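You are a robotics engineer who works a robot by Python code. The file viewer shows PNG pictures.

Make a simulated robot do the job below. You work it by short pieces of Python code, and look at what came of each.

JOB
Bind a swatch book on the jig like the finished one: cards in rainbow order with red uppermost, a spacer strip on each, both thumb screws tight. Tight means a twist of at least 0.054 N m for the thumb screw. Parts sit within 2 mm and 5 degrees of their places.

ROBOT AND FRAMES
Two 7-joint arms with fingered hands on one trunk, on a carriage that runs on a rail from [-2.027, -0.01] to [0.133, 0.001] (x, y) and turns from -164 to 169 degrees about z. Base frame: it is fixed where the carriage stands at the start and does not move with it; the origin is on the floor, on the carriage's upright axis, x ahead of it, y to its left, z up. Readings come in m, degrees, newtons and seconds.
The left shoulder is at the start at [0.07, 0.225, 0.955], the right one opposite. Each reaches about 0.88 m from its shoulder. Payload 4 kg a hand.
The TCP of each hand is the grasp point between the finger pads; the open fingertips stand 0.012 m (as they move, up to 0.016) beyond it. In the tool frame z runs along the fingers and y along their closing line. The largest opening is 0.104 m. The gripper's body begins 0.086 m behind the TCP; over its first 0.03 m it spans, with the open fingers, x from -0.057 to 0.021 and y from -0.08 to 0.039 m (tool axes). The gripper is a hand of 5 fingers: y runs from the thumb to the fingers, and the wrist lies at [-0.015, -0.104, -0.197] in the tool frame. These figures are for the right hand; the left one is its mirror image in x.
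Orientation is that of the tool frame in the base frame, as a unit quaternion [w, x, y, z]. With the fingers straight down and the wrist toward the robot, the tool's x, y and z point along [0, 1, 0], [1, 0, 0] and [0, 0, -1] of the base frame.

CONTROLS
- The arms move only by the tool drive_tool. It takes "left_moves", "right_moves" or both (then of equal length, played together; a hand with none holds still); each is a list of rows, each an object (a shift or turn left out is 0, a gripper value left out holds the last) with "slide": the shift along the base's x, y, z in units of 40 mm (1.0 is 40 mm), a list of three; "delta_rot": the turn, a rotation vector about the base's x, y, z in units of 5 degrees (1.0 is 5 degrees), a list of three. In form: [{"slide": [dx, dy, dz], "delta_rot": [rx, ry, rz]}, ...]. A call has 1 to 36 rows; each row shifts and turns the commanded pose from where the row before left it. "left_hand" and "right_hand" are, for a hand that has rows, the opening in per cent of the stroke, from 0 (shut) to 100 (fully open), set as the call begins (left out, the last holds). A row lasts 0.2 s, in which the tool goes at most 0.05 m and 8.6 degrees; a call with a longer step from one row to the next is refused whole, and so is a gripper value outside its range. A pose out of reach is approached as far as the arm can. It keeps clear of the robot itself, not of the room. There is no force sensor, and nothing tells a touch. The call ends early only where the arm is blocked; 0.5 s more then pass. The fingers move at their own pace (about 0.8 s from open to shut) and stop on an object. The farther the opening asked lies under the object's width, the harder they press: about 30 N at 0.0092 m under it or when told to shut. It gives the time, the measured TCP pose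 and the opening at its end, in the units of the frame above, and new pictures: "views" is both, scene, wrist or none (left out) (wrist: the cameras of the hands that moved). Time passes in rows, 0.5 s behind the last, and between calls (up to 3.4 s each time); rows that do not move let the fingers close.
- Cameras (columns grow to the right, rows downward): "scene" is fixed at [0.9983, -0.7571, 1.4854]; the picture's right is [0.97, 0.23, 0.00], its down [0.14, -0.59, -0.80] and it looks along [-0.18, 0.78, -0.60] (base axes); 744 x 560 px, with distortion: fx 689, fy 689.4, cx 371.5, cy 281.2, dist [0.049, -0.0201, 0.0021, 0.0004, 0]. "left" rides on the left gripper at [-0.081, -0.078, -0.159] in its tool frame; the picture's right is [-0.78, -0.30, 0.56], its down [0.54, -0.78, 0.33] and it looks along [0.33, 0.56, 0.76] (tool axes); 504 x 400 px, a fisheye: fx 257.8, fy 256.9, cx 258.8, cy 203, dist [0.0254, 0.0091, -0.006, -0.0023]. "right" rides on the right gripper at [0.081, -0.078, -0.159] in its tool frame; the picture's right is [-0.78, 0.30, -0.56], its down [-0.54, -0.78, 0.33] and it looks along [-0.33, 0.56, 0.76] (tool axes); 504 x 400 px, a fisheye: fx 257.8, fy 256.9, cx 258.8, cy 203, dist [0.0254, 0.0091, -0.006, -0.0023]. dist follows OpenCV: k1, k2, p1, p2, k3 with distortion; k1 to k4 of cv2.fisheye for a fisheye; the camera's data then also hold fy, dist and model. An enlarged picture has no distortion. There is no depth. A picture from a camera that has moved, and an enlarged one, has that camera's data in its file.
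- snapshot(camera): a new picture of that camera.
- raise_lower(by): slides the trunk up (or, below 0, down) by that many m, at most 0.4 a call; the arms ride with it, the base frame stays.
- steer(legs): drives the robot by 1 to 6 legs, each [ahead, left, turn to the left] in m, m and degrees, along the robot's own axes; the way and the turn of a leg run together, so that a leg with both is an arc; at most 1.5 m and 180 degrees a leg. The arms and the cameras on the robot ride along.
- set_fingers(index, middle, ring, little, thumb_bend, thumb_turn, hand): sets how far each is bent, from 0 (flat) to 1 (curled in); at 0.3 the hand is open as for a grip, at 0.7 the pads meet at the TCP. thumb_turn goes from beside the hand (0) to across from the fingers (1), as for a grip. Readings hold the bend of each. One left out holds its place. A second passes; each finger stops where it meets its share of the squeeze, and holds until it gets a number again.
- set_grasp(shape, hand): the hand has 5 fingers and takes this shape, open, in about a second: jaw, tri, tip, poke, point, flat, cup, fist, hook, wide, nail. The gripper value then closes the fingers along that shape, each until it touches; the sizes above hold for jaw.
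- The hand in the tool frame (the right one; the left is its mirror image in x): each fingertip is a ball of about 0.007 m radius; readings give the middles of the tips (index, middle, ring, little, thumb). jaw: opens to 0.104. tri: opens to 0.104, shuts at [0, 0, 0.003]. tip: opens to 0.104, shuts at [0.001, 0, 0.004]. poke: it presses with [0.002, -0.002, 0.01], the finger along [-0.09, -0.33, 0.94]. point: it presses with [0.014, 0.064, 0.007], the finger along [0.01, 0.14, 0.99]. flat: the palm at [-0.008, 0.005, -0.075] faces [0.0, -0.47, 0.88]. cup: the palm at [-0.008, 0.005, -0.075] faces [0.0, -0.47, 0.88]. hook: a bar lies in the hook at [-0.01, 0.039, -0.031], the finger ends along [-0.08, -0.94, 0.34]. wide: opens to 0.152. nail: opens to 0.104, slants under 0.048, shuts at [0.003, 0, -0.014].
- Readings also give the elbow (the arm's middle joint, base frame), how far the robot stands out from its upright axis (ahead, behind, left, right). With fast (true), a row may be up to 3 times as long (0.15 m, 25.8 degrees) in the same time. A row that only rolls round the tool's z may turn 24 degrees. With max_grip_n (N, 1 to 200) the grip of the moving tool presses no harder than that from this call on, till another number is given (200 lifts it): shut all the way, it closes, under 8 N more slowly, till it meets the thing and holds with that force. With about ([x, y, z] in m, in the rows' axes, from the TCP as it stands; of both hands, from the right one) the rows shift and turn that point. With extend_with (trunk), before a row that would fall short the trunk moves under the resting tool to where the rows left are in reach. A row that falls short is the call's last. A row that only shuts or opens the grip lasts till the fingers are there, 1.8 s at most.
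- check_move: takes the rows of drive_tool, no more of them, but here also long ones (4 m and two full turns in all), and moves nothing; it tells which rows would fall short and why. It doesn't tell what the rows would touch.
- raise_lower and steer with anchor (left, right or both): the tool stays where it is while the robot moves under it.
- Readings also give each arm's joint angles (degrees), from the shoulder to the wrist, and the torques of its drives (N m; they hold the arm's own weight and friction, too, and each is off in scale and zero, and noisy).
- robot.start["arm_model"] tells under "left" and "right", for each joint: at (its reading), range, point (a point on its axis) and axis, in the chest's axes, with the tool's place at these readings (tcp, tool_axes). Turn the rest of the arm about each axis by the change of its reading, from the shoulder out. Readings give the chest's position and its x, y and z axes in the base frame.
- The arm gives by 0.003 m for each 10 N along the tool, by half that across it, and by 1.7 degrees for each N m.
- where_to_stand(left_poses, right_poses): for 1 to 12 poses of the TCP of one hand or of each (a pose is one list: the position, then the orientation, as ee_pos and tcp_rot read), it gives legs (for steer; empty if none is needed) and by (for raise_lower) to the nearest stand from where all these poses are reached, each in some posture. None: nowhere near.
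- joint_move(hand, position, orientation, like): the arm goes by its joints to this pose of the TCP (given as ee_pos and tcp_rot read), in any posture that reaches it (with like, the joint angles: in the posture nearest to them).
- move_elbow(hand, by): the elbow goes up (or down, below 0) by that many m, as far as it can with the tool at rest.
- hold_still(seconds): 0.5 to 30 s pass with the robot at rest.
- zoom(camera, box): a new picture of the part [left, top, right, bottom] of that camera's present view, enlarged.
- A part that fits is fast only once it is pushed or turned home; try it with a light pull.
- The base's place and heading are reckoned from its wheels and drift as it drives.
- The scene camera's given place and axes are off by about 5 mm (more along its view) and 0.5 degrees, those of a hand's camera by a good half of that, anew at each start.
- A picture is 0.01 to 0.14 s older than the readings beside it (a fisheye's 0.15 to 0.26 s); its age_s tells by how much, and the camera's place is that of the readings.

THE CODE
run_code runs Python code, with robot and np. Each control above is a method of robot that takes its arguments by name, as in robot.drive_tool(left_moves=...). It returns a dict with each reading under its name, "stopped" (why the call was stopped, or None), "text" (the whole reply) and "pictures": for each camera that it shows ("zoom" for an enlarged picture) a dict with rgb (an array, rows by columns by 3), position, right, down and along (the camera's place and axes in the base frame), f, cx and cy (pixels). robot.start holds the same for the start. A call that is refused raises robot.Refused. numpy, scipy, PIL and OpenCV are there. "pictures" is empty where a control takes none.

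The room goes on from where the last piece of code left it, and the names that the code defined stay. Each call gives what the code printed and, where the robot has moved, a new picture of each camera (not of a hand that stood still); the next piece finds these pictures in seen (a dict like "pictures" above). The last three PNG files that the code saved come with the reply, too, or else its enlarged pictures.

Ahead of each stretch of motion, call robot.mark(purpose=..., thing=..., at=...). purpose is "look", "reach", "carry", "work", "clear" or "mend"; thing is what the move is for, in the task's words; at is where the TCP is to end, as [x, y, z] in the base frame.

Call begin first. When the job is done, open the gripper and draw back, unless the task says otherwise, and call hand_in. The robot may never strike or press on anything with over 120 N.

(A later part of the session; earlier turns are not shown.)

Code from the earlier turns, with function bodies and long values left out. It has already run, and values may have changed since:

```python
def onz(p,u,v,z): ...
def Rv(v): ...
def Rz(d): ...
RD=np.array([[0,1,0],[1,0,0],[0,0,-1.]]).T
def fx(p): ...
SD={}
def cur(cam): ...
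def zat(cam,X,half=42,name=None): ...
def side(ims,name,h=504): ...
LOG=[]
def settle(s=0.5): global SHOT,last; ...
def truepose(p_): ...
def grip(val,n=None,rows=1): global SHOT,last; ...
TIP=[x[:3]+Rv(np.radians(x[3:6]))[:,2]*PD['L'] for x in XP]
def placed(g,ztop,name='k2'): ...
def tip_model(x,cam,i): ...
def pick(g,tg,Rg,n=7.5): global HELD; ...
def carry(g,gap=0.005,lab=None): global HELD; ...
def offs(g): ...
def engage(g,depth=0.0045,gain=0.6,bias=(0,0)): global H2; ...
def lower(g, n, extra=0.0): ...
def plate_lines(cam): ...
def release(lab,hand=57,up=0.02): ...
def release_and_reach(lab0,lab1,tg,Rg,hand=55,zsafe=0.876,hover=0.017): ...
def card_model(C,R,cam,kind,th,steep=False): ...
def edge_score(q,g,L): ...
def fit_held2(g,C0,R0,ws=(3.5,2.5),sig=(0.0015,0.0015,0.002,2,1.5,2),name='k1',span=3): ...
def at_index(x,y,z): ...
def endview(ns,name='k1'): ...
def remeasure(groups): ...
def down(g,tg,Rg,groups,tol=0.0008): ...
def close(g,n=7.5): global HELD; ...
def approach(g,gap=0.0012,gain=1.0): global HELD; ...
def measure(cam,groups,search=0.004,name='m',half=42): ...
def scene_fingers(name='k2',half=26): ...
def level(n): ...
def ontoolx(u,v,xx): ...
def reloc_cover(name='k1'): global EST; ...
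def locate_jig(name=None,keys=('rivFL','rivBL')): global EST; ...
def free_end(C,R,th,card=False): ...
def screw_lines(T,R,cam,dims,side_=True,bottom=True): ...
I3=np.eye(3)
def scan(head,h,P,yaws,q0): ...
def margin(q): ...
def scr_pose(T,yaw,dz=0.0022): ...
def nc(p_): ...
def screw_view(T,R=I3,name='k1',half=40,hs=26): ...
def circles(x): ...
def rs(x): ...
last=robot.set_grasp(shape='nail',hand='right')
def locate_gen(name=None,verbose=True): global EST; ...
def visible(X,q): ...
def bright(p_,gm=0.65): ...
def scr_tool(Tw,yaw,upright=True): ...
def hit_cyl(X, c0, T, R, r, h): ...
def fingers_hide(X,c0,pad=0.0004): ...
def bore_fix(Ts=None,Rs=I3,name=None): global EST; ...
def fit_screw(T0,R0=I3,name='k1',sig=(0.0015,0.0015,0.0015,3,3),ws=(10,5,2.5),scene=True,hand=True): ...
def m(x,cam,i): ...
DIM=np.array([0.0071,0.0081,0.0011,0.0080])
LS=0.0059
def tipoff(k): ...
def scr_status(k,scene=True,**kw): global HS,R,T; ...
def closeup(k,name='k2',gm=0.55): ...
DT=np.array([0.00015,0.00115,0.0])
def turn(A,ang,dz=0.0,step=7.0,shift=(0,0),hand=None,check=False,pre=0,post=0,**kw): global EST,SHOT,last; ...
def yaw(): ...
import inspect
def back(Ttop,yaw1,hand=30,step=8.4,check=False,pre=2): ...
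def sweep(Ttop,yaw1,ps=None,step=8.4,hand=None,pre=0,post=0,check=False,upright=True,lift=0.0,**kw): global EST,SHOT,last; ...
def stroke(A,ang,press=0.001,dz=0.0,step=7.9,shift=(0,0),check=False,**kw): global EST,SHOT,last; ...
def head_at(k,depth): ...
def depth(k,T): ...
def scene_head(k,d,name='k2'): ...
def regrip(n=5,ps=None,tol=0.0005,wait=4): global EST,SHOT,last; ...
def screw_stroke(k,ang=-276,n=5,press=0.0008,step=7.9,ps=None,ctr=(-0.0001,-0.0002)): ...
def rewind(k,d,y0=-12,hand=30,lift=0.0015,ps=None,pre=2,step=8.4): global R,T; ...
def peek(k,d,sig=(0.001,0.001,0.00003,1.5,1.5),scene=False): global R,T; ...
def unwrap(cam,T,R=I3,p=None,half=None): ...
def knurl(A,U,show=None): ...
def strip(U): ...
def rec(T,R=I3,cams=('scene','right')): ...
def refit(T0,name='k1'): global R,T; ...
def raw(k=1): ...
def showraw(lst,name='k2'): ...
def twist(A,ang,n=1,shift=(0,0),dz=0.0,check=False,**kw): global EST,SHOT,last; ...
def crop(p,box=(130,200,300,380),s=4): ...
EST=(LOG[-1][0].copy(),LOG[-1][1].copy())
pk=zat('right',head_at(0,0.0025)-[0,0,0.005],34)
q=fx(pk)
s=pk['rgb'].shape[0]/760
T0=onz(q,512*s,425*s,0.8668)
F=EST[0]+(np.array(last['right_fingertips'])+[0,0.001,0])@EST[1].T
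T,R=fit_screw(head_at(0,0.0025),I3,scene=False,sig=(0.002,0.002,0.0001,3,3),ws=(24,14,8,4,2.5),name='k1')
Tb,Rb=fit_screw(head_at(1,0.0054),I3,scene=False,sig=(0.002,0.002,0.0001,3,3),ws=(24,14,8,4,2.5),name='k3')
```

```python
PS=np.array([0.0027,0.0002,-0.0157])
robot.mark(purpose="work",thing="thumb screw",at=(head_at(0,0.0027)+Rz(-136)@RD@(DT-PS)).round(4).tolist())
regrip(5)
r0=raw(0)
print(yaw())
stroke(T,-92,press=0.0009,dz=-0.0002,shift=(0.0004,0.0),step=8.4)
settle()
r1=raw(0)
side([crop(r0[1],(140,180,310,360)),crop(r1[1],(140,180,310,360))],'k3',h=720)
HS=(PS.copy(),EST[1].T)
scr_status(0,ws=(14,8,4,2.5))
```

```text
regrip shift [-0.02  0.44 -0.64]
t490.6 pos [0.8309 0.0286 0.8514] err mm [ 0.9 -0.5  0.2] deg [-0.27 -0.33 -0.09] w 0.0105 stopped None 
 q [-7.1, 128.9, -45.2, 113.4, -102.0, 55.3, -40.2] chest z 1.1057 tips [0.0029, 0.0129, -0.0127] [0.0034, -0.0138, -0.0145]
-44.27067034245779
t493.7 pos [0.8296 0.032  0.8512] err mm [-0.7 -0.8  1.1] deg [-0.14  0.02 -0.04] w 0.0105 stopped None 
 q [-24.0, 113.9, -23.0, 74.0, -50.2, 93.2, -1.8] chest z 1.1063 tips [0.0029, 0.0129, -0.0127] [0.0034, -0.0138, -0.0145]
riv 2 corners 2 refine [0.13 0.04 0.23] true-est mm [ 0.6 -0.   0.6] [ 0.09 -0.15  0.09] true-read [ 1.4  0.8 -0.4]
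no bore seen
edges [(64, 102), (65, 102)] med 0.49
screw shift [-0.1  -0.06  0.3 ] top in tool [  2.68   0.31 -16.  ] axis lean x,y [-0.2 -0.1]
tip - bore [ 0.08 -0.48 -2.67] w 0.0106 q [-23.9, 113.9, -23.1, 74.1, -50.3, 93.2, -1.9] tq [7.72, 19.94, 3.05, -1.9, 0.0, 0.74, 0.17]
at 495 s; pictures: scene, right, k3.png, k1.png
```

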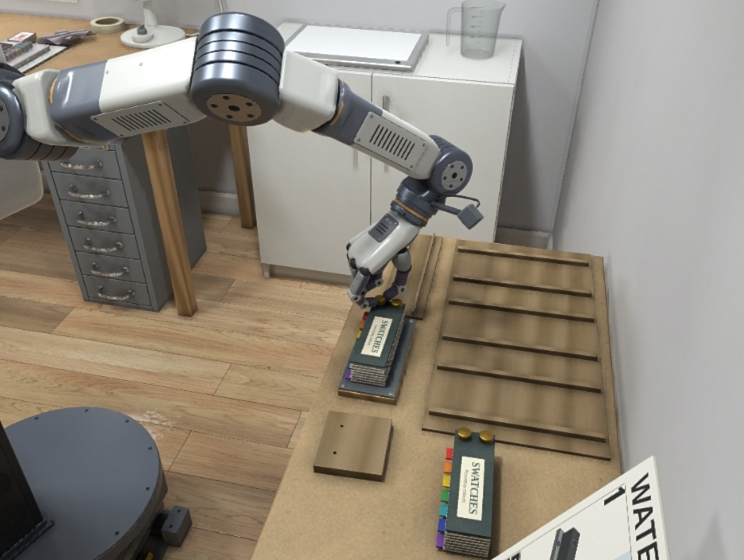

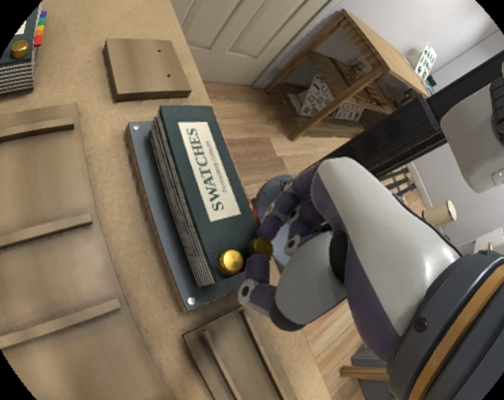

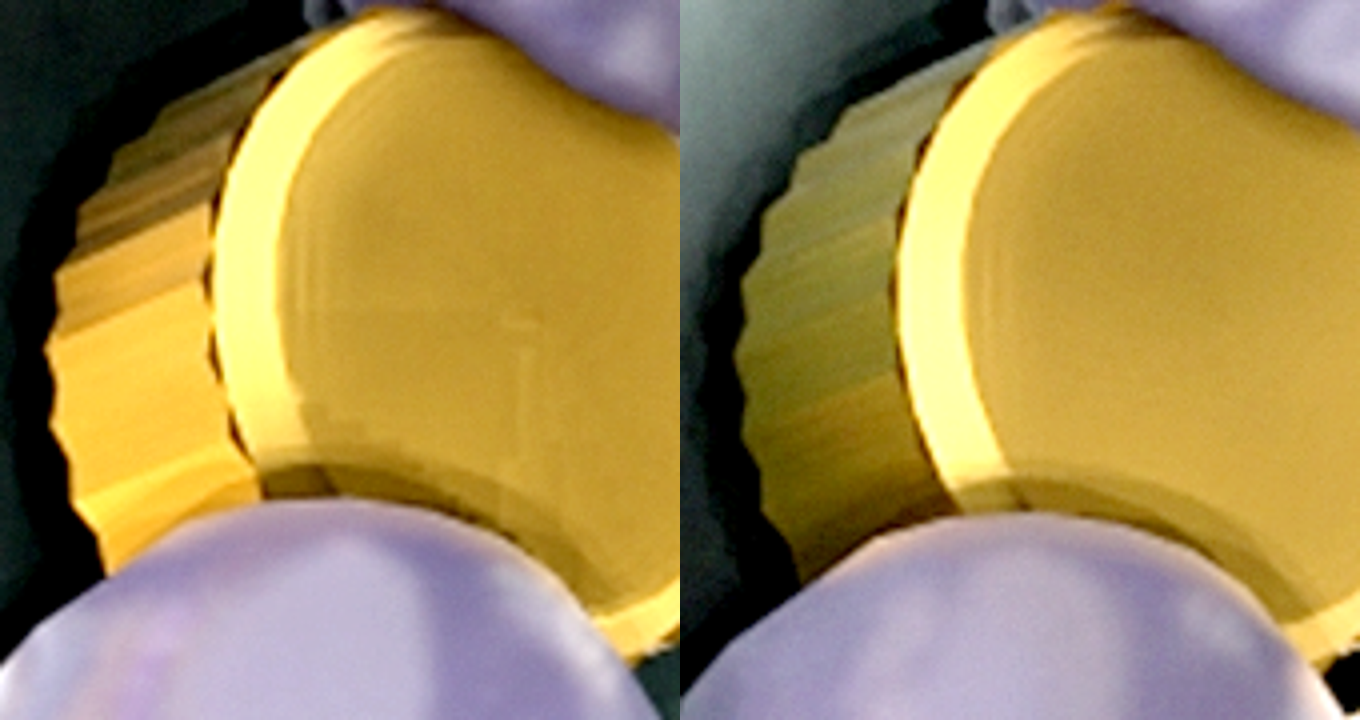

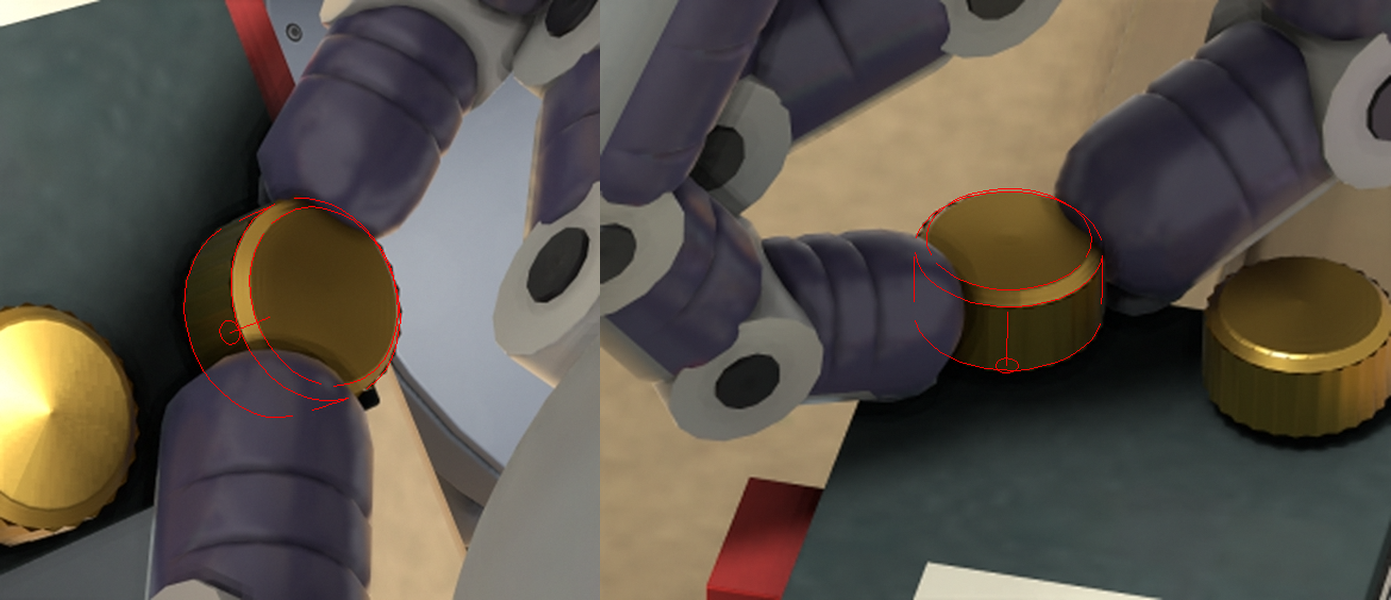

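```python
import io,contextlib
PITCH=0.0007; TURNED=92.0
def dep(): return 0.00247+PITCH*TURNED/360
def inhand(name=None,guess=None):
    global EST
    keep=EST; P_=cur('right'); SD.setdefault(P_['shot'],np.zeros(6)); EST=truepose(P_)
    g=PS if guess is None else guess
    with contextlib.redirect_stdout(io.StringIO()) as f:
        T_,R_=fit_screw(EST[0]+EST[1]@g,I3,scene=False,sig=(0.0015,0.0015,0.0003,3,3),ws=(20,12,6,3),name=name)
    h=EST[1].T@(T_-EST[0]); EST=keep
    n=int(f.getvalue().split('[(')[1].split(',')[0]); return h,n
def cycle(k=0,ang=92,y0=-44,n=5,press=0.0006):
    global EST,T,R,TURNED
    d=dep(); tg=head_at(k,d)+OFF
    with contextlib.redirect_stdout(io.StringIO()) as f:
        robot.mark(purpose="reach",thing="thumb screw",at=(tg+Rz(y0)@RD@(DT-PS)).round(4).tolist())
        sweep(tg,y0,pre=1,hand=24,lift=0.0005)
        cmd=EST
        robot.mark(purpose="work",thing="thumb screw",at=(tg+Rz(y0-ang)@RD@(DT-PS)).round(4).tolist())
        grip(0,n); w0=last['right_width']
        locate_gen(); T,R=fit_screw(head_at(k,d),I3,scene=False,sig=(0.0015,0.0015,0.00003,3,3),ws=(20,12,6,3),name='k1')
        h=EST[1].T@(T-EST[0]); e=EST[0]-cmd[0]; dd=depth(k,T)
    ok=0.008<w0<0.0135 and abs(h[0]-PS[0])<0.0016 and -0.0172<h[2]<-0.0140 and np.abs(dd[:2]).max()<2.0
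    print('grip: w',w0,'in tool',(h*1e3).round(2),'head',dd,'true-cmd',(e*1e3).round(2),'' if ok else 'STOP')
    if not ok: print(f.getvalue()); return False
    with contextlib.redirect_stdout(io.StringIO()) as f:
        sh=0.7*(TIP[k][:2]+CTR-T[:2])
        stroke(T,-ang,press=press,dz=-PITCH*ang/360,shift=sh,step=8.4); TURNED+=ang
        h2,ne=inhand('k2',h)
    ok=0.008<last['right_width']<0.0135 and abs(h2[0]-h[0])<0.0012 and ne>40 and last['stopped'] is None
    print('  end: t',last['clock'],'turned',TURNED,'w',last['right_width'],'in tool',(h2*1e3).round(2),ne,'tq',last['right_joint torques'][4:],'' if ok else 'STOP')
    return ok
EST=(LOG[-1][0].copy(),LOG[-1][1].copy())
OFF=np.array([-0.0003,-0.0002,0.0]); CTR=np.array([-0.0002,0.0])
for i in range(3):
    if not cycle(): break
```

```text
grip: w 0.0136 in tool [  2.43   0.69 -15.67] head [ 0.25 -0.07 -2.65] true-cmd [0.35 0.63 0.04] STOP
ang 92.3 shift [0.09 0.2  0.94] tilt fix [ 1.11 -0.27 -0.01] end [0.8311 0.0287 0.851 ]
t498.3 pos [0.8311 0.0283 0.8521] err mm [ 0.9 -1.1  1.1] deg [-0.21 -0.09  0.16] w 0.0264 stopped None 
 q [-6.0, 128.6, -45.5, 112.8, -100.6, 55.2, -42.9] chest z 1.1046 tips [0.0015, 0.0204, -0.0137] [0.0017, -0.0209, -0.0153]
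t499.4 pos [0.8309 0.0283 0.8519] err mm [ 0.7 -1.1  0.9] deg [-0.21 -0.09  0.16] w 0.0136 stopped None 
 q [-6.0, 128.6, -45.5, 112.8, -100.6, 55.3, -42.8] chest z 1.1046 tips [0.0043, 0.0133, -0.014] [0.0035, -0.0148, -0.0164]
riv 1 corners 2 refine [-0.09  0.54  0.88] true-est mm [0.3 0.6 0. ] [-0.1   0.13  0.18] true-read [-0.4  1.7 -0.8]
edges [(61, 102)] med 0.47
screw shift [ 0.25 -0.07  0.  ] top in tool [  2.43   0.69 -15.67] axis lean x,y [-0.6  0.1]
at 500 s; pictures: scene, right, k1.png
```

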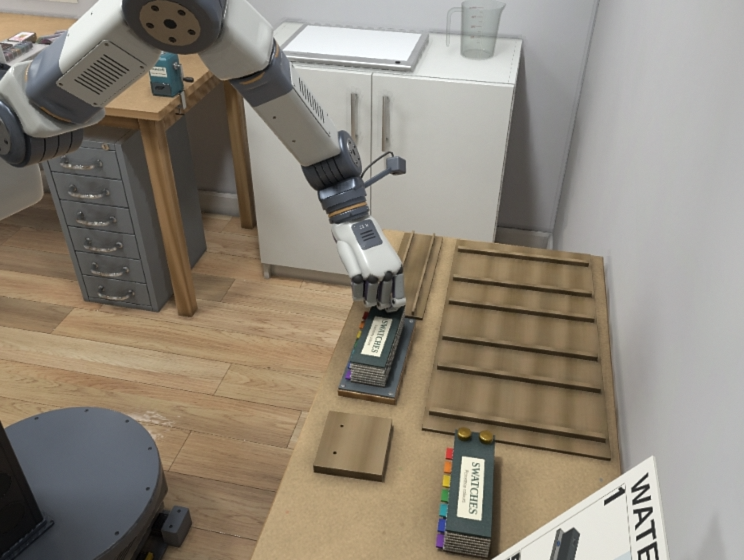

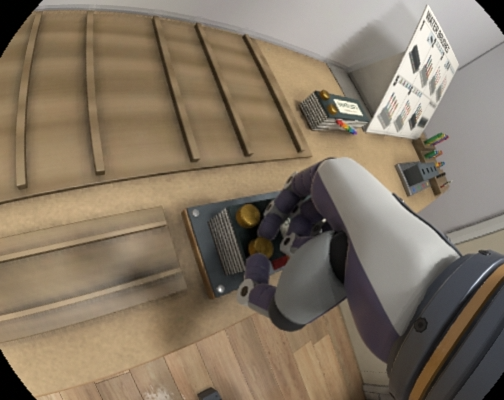

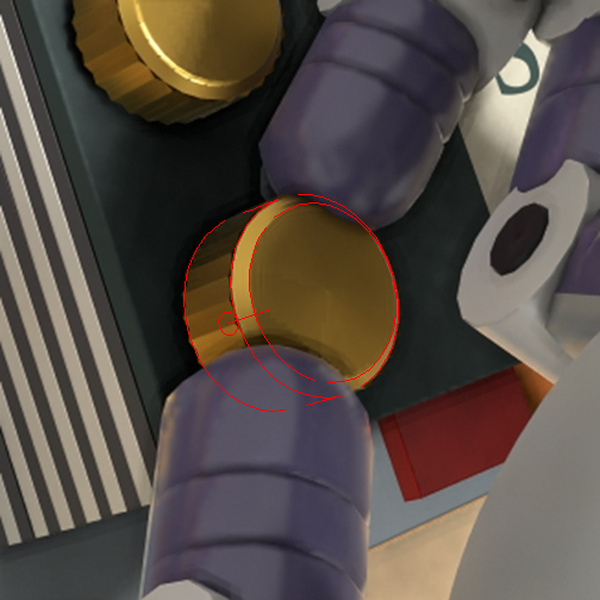

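```python
def do_stroke(k=0,ang=92,press=0.0006):
    global EST,TURNED
    h=EST[1].T@(T-EST[0])
    with contextlib.redirect_stdout(io.StringIO()) as f:
        sh=0.7*(TIP[k][:2]+CTR-T[:2])
        stroke(T,-ang,press=press,dz=-PITCH*ang/360,shift=sh,step=8.4); TURNED+=ang
        h2,ne=inhand('k2',h)
    ok=0.008<last['right_width']<0.015 and abs(h2[0]-h[0])<0.0012 and ne>40 and last['stopped'] is None
    print('  end: t',last['clock'],'turned',TURNED,'w',last['right_width'],'in tool',(h2*1e3).round(2),ne,'tq',last['right_joint torques'][4:],'' if ok else 'STOP')
    return ok
def do_regrip(k=0,ang=92,y0=-44,n=5):
    global EST,T,R
    d=dep(); tg=head_at(k,d)+OFF
    with contextlib.redirect_stdout(io.StringIO()) as f:
        robot.mark(purpose="reach",thing="thumb screw",at=(tg+Rz(y0)@RD@(DT-PS)).round(4).tolist())
        sweep(tg,y0,pre=1,hand=24,lift=0.0005)
        cmd=EST
        robot.mark(purpose="work",thing="thumb screw",at=(tg+Rz(y0-ang)@RD@(DT-PS)).round(4).tolist())
        grip(0,n); w0=last['right_width']
        locate_gen(); T,R=fit_screw(head_at(k,d),I3,scene=False,sig=(0.0015,0.0015,0.00003,3,3),ws=(20,12,6,3),name='k1')
        h=EST[1].T@(T-EST[0]); e=EST[0]-cmd[0]; dd=depth(k,T)
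    ok=0.008<w0<0.015 and abs(h[0]-PS[0])<0.0016 and -0.0172<h[2]<-0.0140 and np.abs(dd[:2]).max()<2.0
    print('grip: w',w0,'in tool',(h*1e3).round(2),'head',dd,'true-cmd',(e*1e3).round(2),'' if ok else 'STOP')
    if not ok: print(f.getvalue())
    return ok
def cycle(): return do_regrip() and do_stroke()
if do_stroke():
    for i in range(3):
        if not cycle(): break
Ts,Rs_=fit_screw(head_at(0,dep()),I3,hand=False,sig=(0.001,0.0001,0.001,1,1),name='k3'); print('scene',depth(0,Ts),'count',dep())
```

```text
end: t 502.5 turned 184.0 w 0.0113 in tool [  2.6    0.57 -15.75] 59 tq [0.16, 0.96, 0.24] 
grip: w 0.0113 in tool [  3.03   0.9  -14.65] head [-0.02 -0.63 -2.83] true-cmd [-0.38 -0.24  1.05] 
  end: t 511.1 turned 276.0 w 0.0103 in tool [  3.04   0.55 -14.75] 55 tq [0.07, 0.9, 0.22] 
grip: w 0.0128 in tool [  2.99  -0.62 -16.41] head [-0.58  0.04 -3.01] true-cmd [ 0.08 -0.54 -0.71] 
  end: t 518.9 turned 368.0 w 0.0119 in tool [  3.18   0.42 -16.55] 62 tq [0.09, 1.07, 0.28] 
grip: w 0.0119 in tool [  3.36  -0.31 -16.33] head [-0.47  0.55 -3.19] true-cmd [-0.34 -0.04 -0.63] 
  end: t 527.2 turned 460.0 w 0.0106 in tool [  3.46  -0.34 -16.3 ] 65 tq [0.03, 0.76, 0.08] 
edges [(67, 102)] med 0.58
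screw shift [-0.36  0.    0.44] top in tool [  3.43  -0.15 -17.37] axis lean x,y [-1.1  0.7]
scene [-0.36  0.   -2.93] count 0.003364444444444444
at 527 s; pictures: scene, right, k1.png, k2.png, k3.png
```

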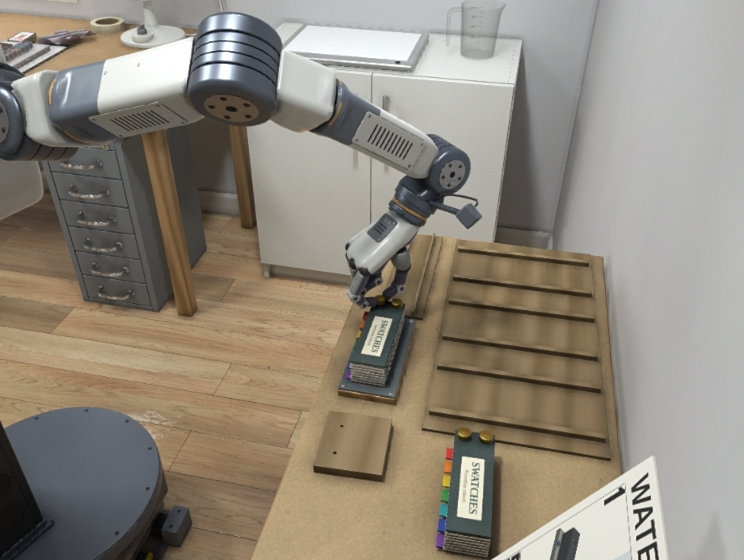

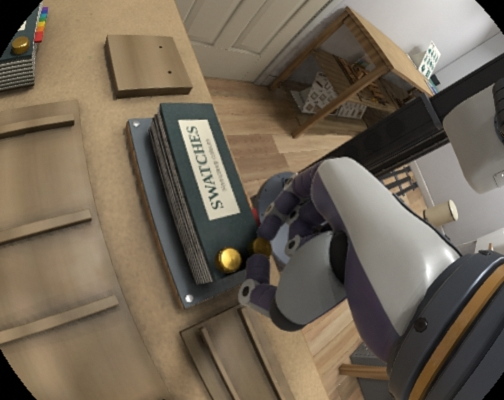

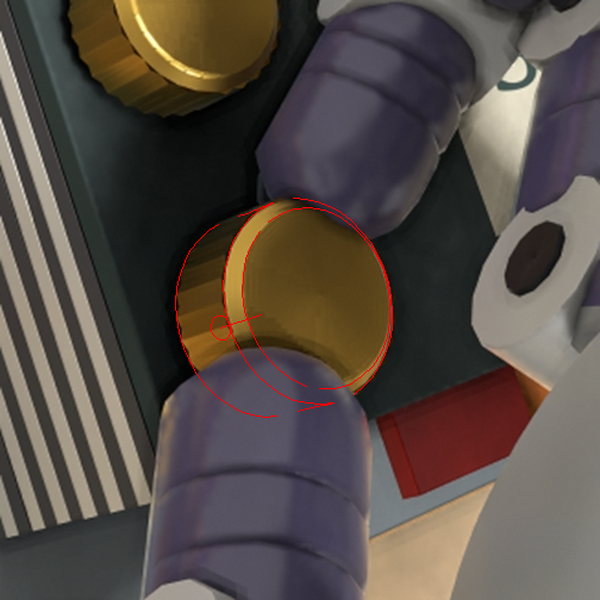

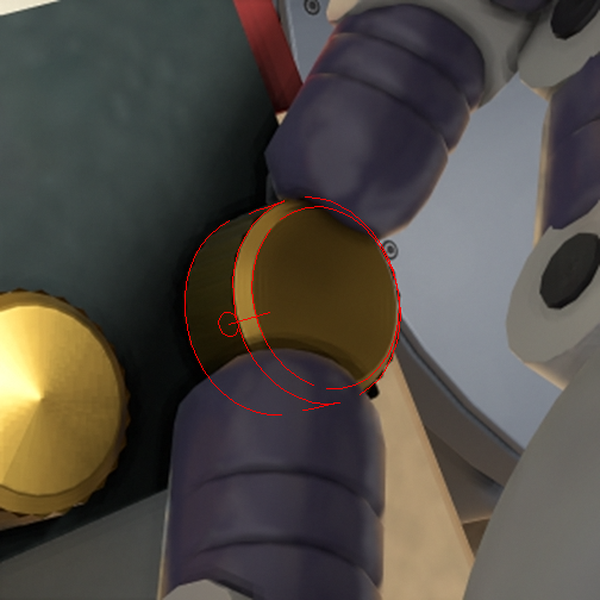

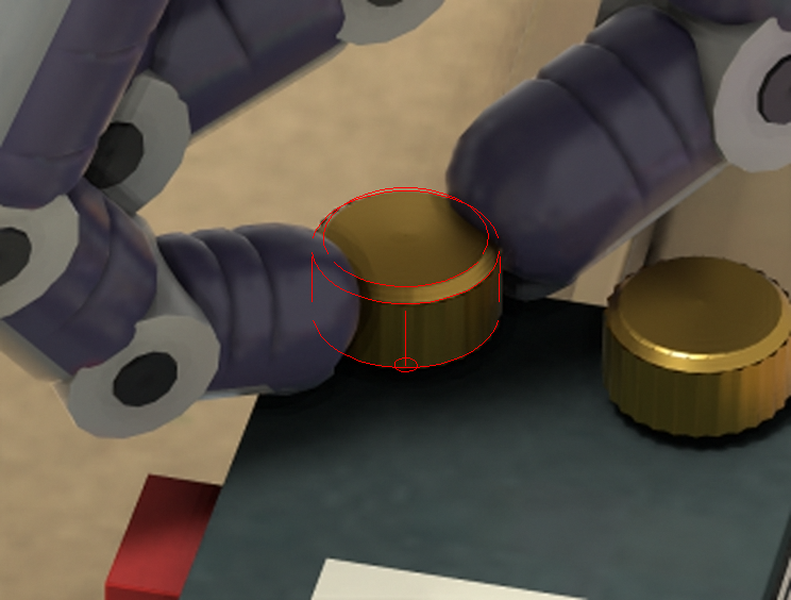

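```python
def stereo_head(k=0,name='k1'):
    global EST
    keep=EST; locate_gen(); T_,R_=fit_screw(head_at(k,dep() if k==0 else 0.0054),I3,sig=(0.001,0.001,0.001,2,2),name=name); EST=keep; print('stereo',depth(k,T_),'count',round(dep()*1e3,2)); return T_
stereo_head(0); stereo_head(1,None)
```

```text
riv 2 corners 2 refine [0.02 0.02 0.04] true-est mm [0.6 0.5 2.1] [-0.31 -0.06  0.08] true-read [ 0.5  1.1 -0. ]
edges [(52, 102), (61, 102)] med 0.65
screw shift [-0.73  0.72 -0.19] top in tool [  2.7    0.48 -14.66] axis lean x,y [-0.9  0.8]
stereo [-0.73  0.72 -3.55] count 3.36
riv 2 corners 2 refine [0.02 0.02 0.03] true-est mm [0.6 0.5 2.1] [-0.31 -0.06  0.08] true-read [ 0.5  1.1 -0. ]
edges [(93, 102), (94, 102)] med 0.75
screw shift [-0.49 -0.26  0.05] top in tool [ 21.58 -17.8  -12.75] axis lean x,y [-0.7  0.2]
stereo [-0.49 -0.26 -5.35] count 3.36
at 527 s; pictures: k1.png
```

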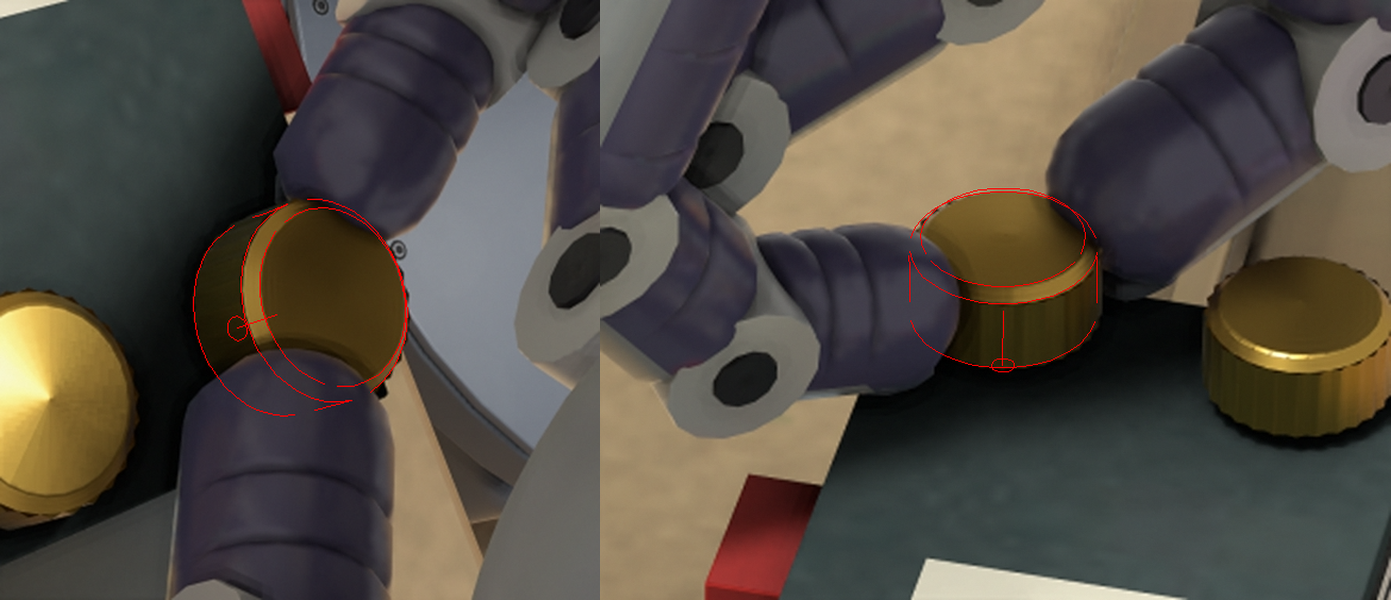

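```python
CTR=np.array([0.0001,-0.0002])
for i in range(7):
    if not cycle(): break
stereo_head(0); 
```

```text
grip: w 0.0108 in tool [  2.01   0.68 -12.81] head [-0.68 -0.13 -3.36] true-cmd [-0.22  0.87  2.89] STOP
ang 92.0 shift [ 0.81 -0.49  1.23] tilt fix [-0.24  0.19 -0.  ] end [0.8311 0.0287 0.8503]
t531.1 pos [0.8304 0.0289 0.8528] err mm [ 0.2 -0.5  2.5] deg [-0.11 -0.04  0.26] w 0.0258 stopped None 
 q [-5.4, 128.5, -45.7, 113.0, -100.8, 55.5, -43.1] chest z 1.1064 tips [0.0023, 0.02, -0.0145] [0.0013, -0.0197, -0.0149]
t532.4 pos [0.8304 0.0294 0.8533] err mm [0.2 0.  3. ] deg [-0.17 -0.2   0.16] w 0.0108 stopped None 
 q [-5.4, 128.5, -45.7, 112.9, -100.7, 55.6, -43.0] chest z 1.1064 tips [0.0041, 0.012, -0.0127] [0.003, -0.0144, -0.0148]
riv 1 corners 2 refine [-0.    0.64  0.88] true-est mm [-0.2  0.9  2.9] [-0.06 -0.08  0.25] true-read [-0.5  0.8 -0.1]
edges [(55, 102)] med 0.48
screw shift [-0.68 -0.13  0.  ] top in tool [  2.01   0.68 -12.81] axis lean x,y [-1.6  0. ]

riv 1 corners 2 refine [-0.01  0.65  0.89] true-est mm [ 0. -0. -0.] [0. 0. 0.] true-read [-0.4  0.8 -0.1]
edges [(57, 102), (12, 102)] med 0.44
screw shift [-0.68  0.12  0.35] top in tool [  2.19   0.48 -13.17] axis lean x,y [-1.6 -0.3]
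stereo [-0.68  0.12 -3.02] count 3.36
at 533 s; pictures: scene, right, k1.png
```

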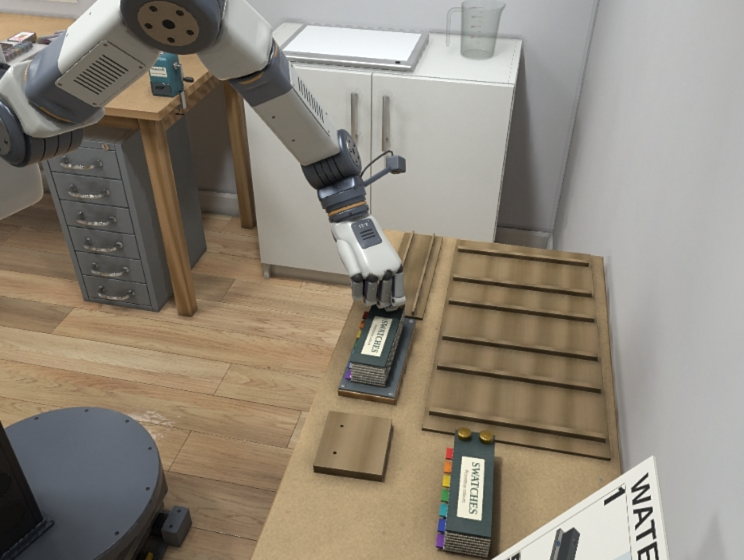

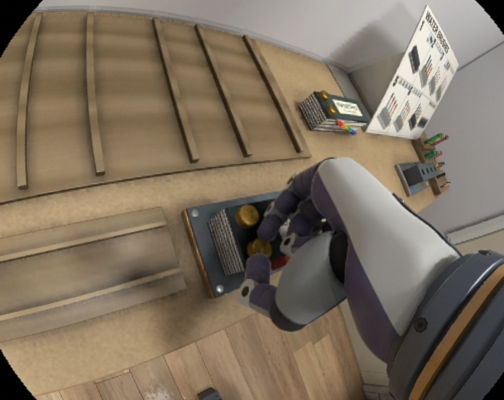

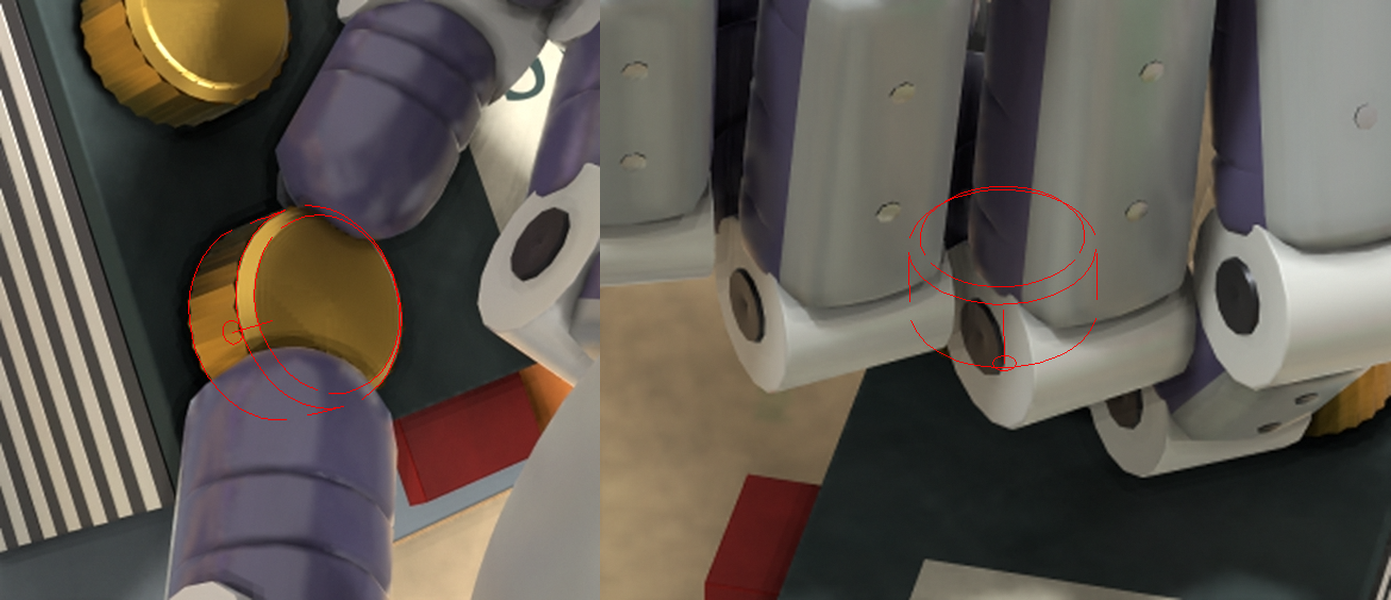

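```python
PS=np.array([0.0028,0.0002,-0.0153])
def do_regrip(k=0,ang=92,y0=-44,n=5):
    global EST,T,R
    d=dep(); tg=head_at(k,d)+OFF
    with contextlib.redirect_stdout(io.StringIO()) as f:
        robot.mark(purpose="reach",thing="thumb screw",at=(tg+Rz(y0)@RD@(DT-PS)).round(4).tolist())
        sweep(tg,y0,pre=1,hand=24,lift=0.0005)
        cmd=EST
        locate_gen(); EST=(EST[0],cmd[1]); T,R=fit_screw(head_at(k,d),I3,scene=False,sig=(0.0015,0.0015,0.00003,3,3),ws=(20,12,6,3),name=None)
        h0=EST[1].T@(T-EST[0]); d0=depth(k,T)
        if np.abs(d0[:2]).max()>2.2 or np.abs(h0-PS).max()>0.0045: h=h0; w0=0; e=EST[0]-cmd[0]; dd=d0
        else:
            robot.mark(purpose="work",thing="thumb screw",at=(tg+Rz(y0-ang)@RD@(DT-PS)).round(4).tolist())
            regrip(n,tol=0.0011); w0=last['right_width']
            locate_gen(); T,R=fit_screw(head_at(k,d),I3,scene=False,sig=(0.0015,0.0015,0.00003,3,3),ws=(20,12,6,3),name='k1')
            h=EST[1].T@(T-EST[0]); e=EST[0]-cmd[0]; dd=depth(k,T)
    ok=0.008<w0<0.015 and abs(h[0]-PS[0])<0.0016 and -0.0172<h[2]<-0.0125 and np.abs(dd[:2]).max()<2.0
    print('arrive',(h0*1e3).round(1),'grip: w',w0,'in tool',(h*1e3).round(2),'head',dd,'' if ok else 'STOP')
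    if not ok: print(f.getvalue())
    return ok
T,R=fit_screw(head_at(0,dep()),I3,scene=False,sig=(0.0015,0.0015,0.00003,3,3),ws=(20,12,6,3),name=None)
if do_stroke():
    for i in range(3):
        if not cycle(): break
stereo_head(0,'k3');
```

```text
edges [(55, 102)] med 0.53
screw shift [-0.66 -0.14  0.  ] top in tool [  2.02   0.69 -12.81] axis lean x,y [-1.6 -0.1]
  end: t 535.3 turned 552.0 w 0.0105 in tool [  2.33   0.41 -12.89] 58 tq [0.02, 0.7, 0.14] 
arrive [  1.7  -0.2 -14.8] grip: w 0.0113 in tool [  2.74   0.78 -16.41] head [ 0.21 -0.64 -3.54] 
  end: t 543.5 turned 644.0 w 0.0108 in tool [  2.82   0.49 -16.49] 64 tq [0.07, 0.94, 0.27] 
arrive [  3.   -0.1 -13.4] grip: w 0.0115 in tool [  3.15   0.45 -17.72] head [ 0.41 -0.03 -3.72] STOP
ang 91.9 shift [-0.89 -0.22  1.72] tilt fix [ 0.17 -0.05 -0.  ] end [0.831  0.0286 0.8504]
t547.1 pos [0.8306 0.0278 0.8511] err mm [ 0.5 -1.5  0.7] deg [-0.19  0.17 -0.35] w 0.0252 stopped None 
 q [-5.1, 127.8, -45.6, 112.6, -100.6, 56.3, -43.2] chest z 1.1068 tips [0.0027, 0.0202, -0.0135] [0.0022, -0.0202, -0.0146]
riv 1 corners 2 refine [-0.05  0.19  0.47] true-est mm [ 0.6 -2.1  1.9] [-0.13  0.26 -0.25] true-read [ 0.1 -0.6  1.2]
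edges [(56, 102)] med 1.42
screw shift [ 0.25 -2.    0.  ] top in tool [  2.97  -0.05 -13.36] axis lean x,y [1.4 4.3]
regrip shift [-0.06  0.3  -1.94]
t548.6 pos [0.8315 0.0292 0.8483] err mm [ 0.9  1.7 -2.1] deg [-0.19  0.17 -0.35] w 0.0115 stopped None 
 q [-5.3, 127.5, -45.6, 112.5, -101.0, 56.2, -42.9] chest z 1.1068 tips [0.004, 0.0117, -0.013] [0.0033, -0.015, -0.015]
riv 1 corners 2 refine [-0.05  0.63  0.94] true-est mm [-0.4  1.9 -2.4] [-0.1   0.31 -0.12] true-read [-1.2  0.2 -0.3]
edges [(69, 102)] med 0.56
screw shift [ 0.41 -0.03 -0.  ] top in tool [  3.15   0.45 -17.72] axis lean x,y [-0.7 -0.1]

riv 1 corners 2 refine [-0.05  0.61  0.93] true-est mm [-0.  0.  0.] [ 0.   -0.   -0.01] true-read [-1.2  0.2 -0.3]
edges [(68, 102), (11, 102)] med 0.53
screw shift [ 0.43 -0.17 -0.18] top in tool [  3.05   0.59 -17.52] axis lean x,y [-0.9 -0. ]
stereo [ 0.43 -0.17 -3.9 ] count 3.72
at 549 s; pictures: scene, right, k2.png, k1.png, k3.png
```

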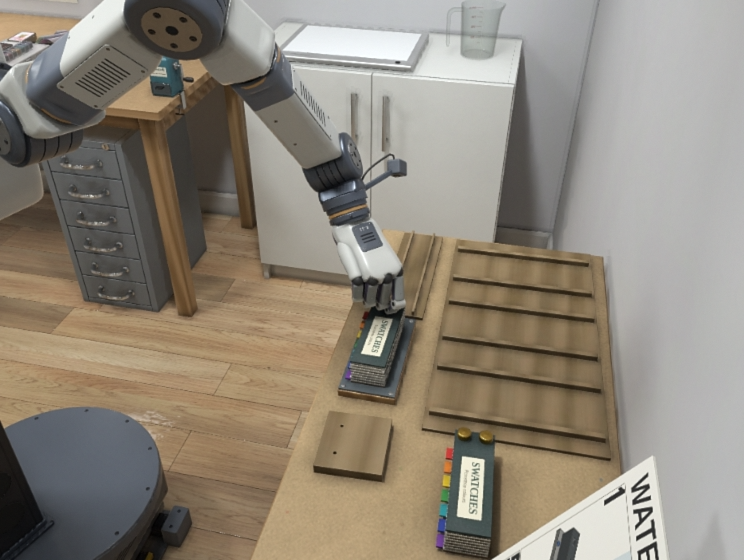

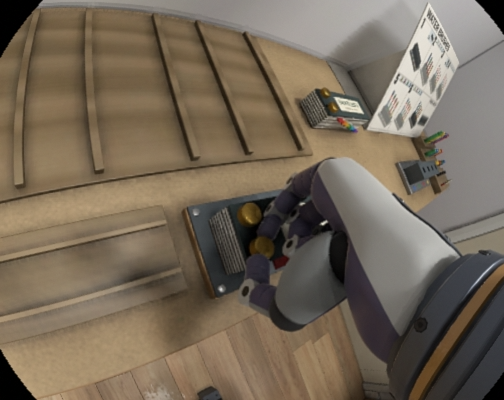

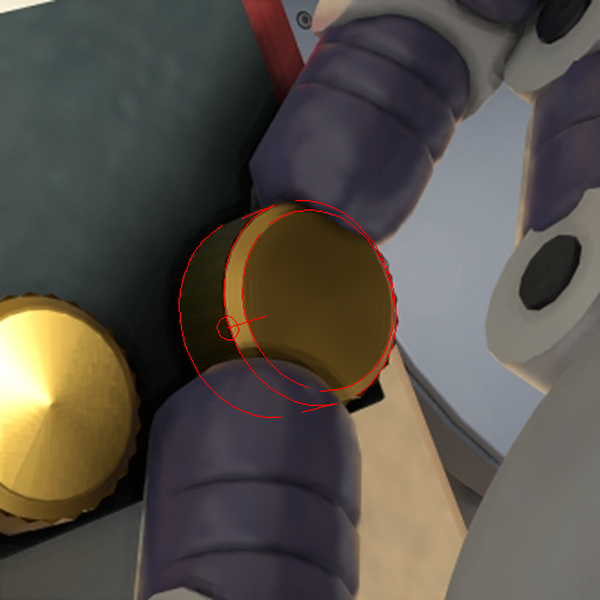

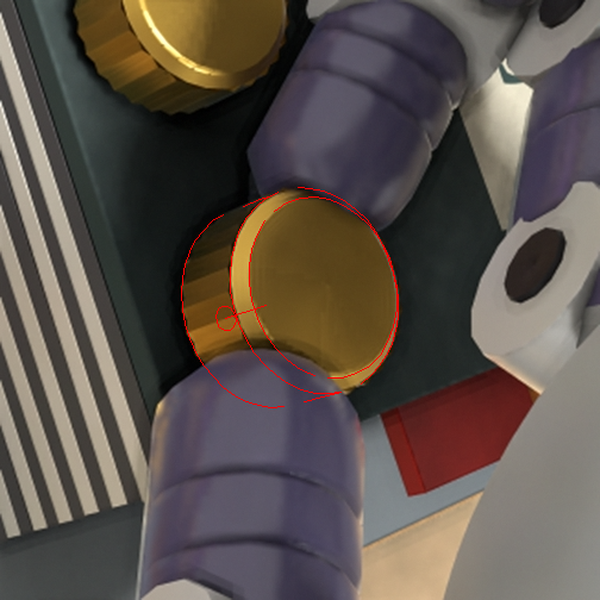

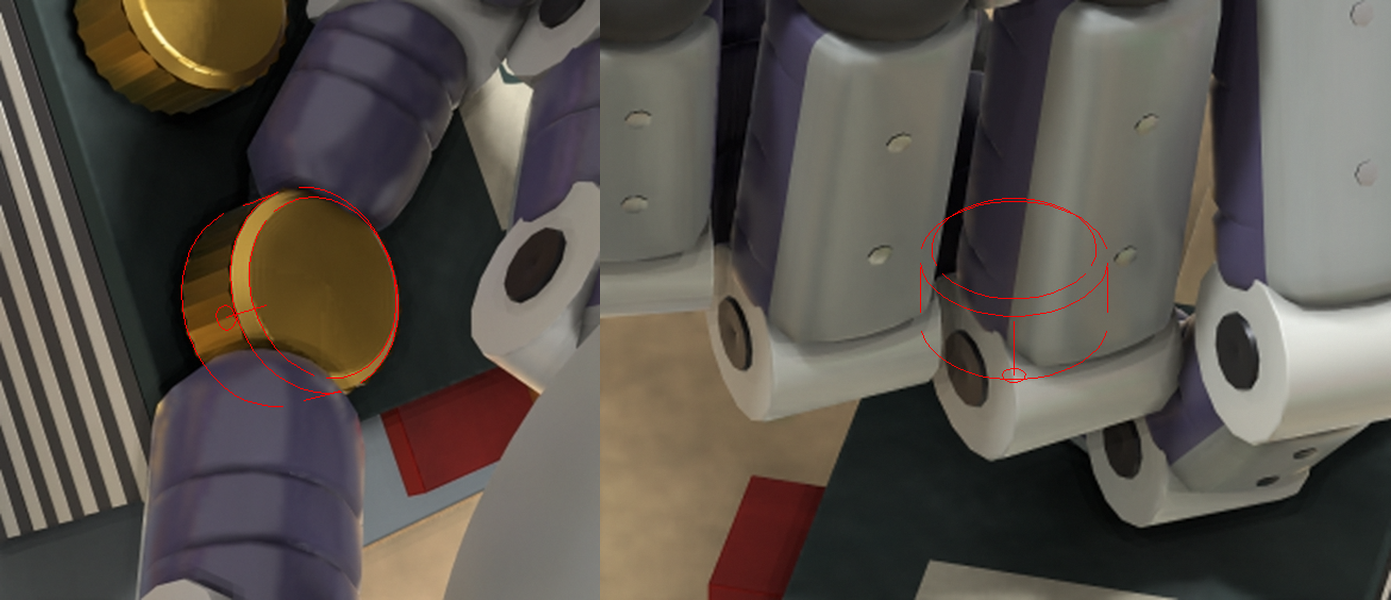

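```python
def do_regrip(k=0,ang=92,y0=-44,n=5):
    global EST,T,R
    d=dep(); tg=head_at(k,d)+OFF
    with contextlib.redirect_stdout(io.StringIO()) as f:
        robot.mark(purpose="reach",thing="thumb screw",at=(tg+Rz(y0)@RD@(DT-PS)).round(4).tolist())
        sweep(tg,y0,pre=1,hand=24,lift=0.0005); settle()
        cmd=EST
        locate_gen(); T,R=fit_screw(head_at(k,d),I3,scene=False,sig=(0.0015,0.0015,0.00003,3,3),ws=(20,12,6,3),name=None)
        h0=EST[1].T@(T-EST[0]); d0=depth(k,T)
        if np.abs(d0[:2]).max()>2.2 or np.abs(h0-PS).max()>0.0045: h=h0; w0=0; dd=d0
        else:
            robot.mark(purpose="work",thing="thumb screw",at=(tg+Rz(y0-ang)@RD@(DT-PS)).round(4).tolist())
            regrip(n,ps=PS+0.3*(h0-PS),tol=0.0009); w0=last['right_width']
            locate_gen(); T,R=fit_screw(head_at(k,d),I3,scene=False,sig=(0.0015,0.0015,0.00003,3,3),ws=(20,12,6,3),name='k1')
            h=EST[1].T@(T-EST[0]); dd=depth(k,T)
    ok=0.008<w0<0.015 and abs(h[0]-PS[0])<0.0016 and -0.0172<h[2]<-0.0125 and np.abs(dd[:2]).max()<2.0
    print('arrive',(h0*1e3).round(1),'grip: w',w0,'in tool',(h*1e3).round(2),'head',dd,'' if ok else 'STOP')
    if not ok: print(f.getvalue())
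    return ok
T,R=fit_screw(head_at(0,dep()),I3,scene=False,sig=(0.0015,0.0015,0.00003,3,3),ws=(20,12,6,3),name=None)
if do_stroke(press=0.0001):
    for i in range(4):
        if not cycle(): break
stereo_head(0,'k3');
```

```text
edges [(69, 102)] med 0.54
screw shift [ 0.39 -0.01 -0.  ] top in tool [  3.14   0.43 -17.72] axis lean x,y [-0.6 -0.1]
  end: t 551.8 turned 736.0 w 0.0113 in tool [  3.19   0.4  -17.74] 63 tq [0.14, 1.05, 0.33] 
arrive [  2.4   0.4 -15.7] grip: w 0.0121 in tool [  2.45  -0.37 -15.95] head [-0.64  0.17 -3.9 ] 
  end: t 560.4 turned 828.0 w 0.0103 in tool [  2.92  -0.11 -15.97] 59 tq [0.02, 1.03, 0.24] 
arrive [  3.1   0.  -14. ] grip: w 0.0107 in tool [  3.6   -0.25 -14.97] head [-0.1  -0.08 -4.08] 
  end: t 569.3 turned 920.0 w 0.0112 in tool [  2.97   0.4  -15.  ] 61 tq [0.2, 0.7, 0.13] 
arrive [  1.5   1.3 -15.6] grip: w 0.0105 in tool [  2.79  -0.24 -14.73] head [-0.16 -0.52 -4.26] 
  end: t 577.9 turned 1012.0 w 0.0106 in tool [  2.8    0.31 -14.75] 62 tq [0.17, 0.73, 0.08] 
arrive [  3.3   0.1 -16.2] grip: w 0.0116 in tool [  3.79  -0.1  -16.21] head [-0.03  0.42 -4.44] 
  end: t 586.3 turned 1104.0 w 0.0113 in tool [  3.77   0.28 -16.18] 63 tq [0.21, 0.8, 0.16] 
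riv 2 corners 2 refine [0.1  0.03 0.24] true-est mm [-0.3  0.6  1.4] [-0.12  0.04 -0.08] true-read [ 2.1  2.2 -0.4]
edges [(60, 102), (59, 102)] med 0.75
screw shift [-1.11  0.25 -0.09] top in tool [  3.44   0.77 -15.33] axis lean x,y [-1.1  0.9]
stereo [-1.11  0.25 -4.71] count 4.62
at 587 s; pictures: scene, right, k1.png, k2.png, k3.png
```

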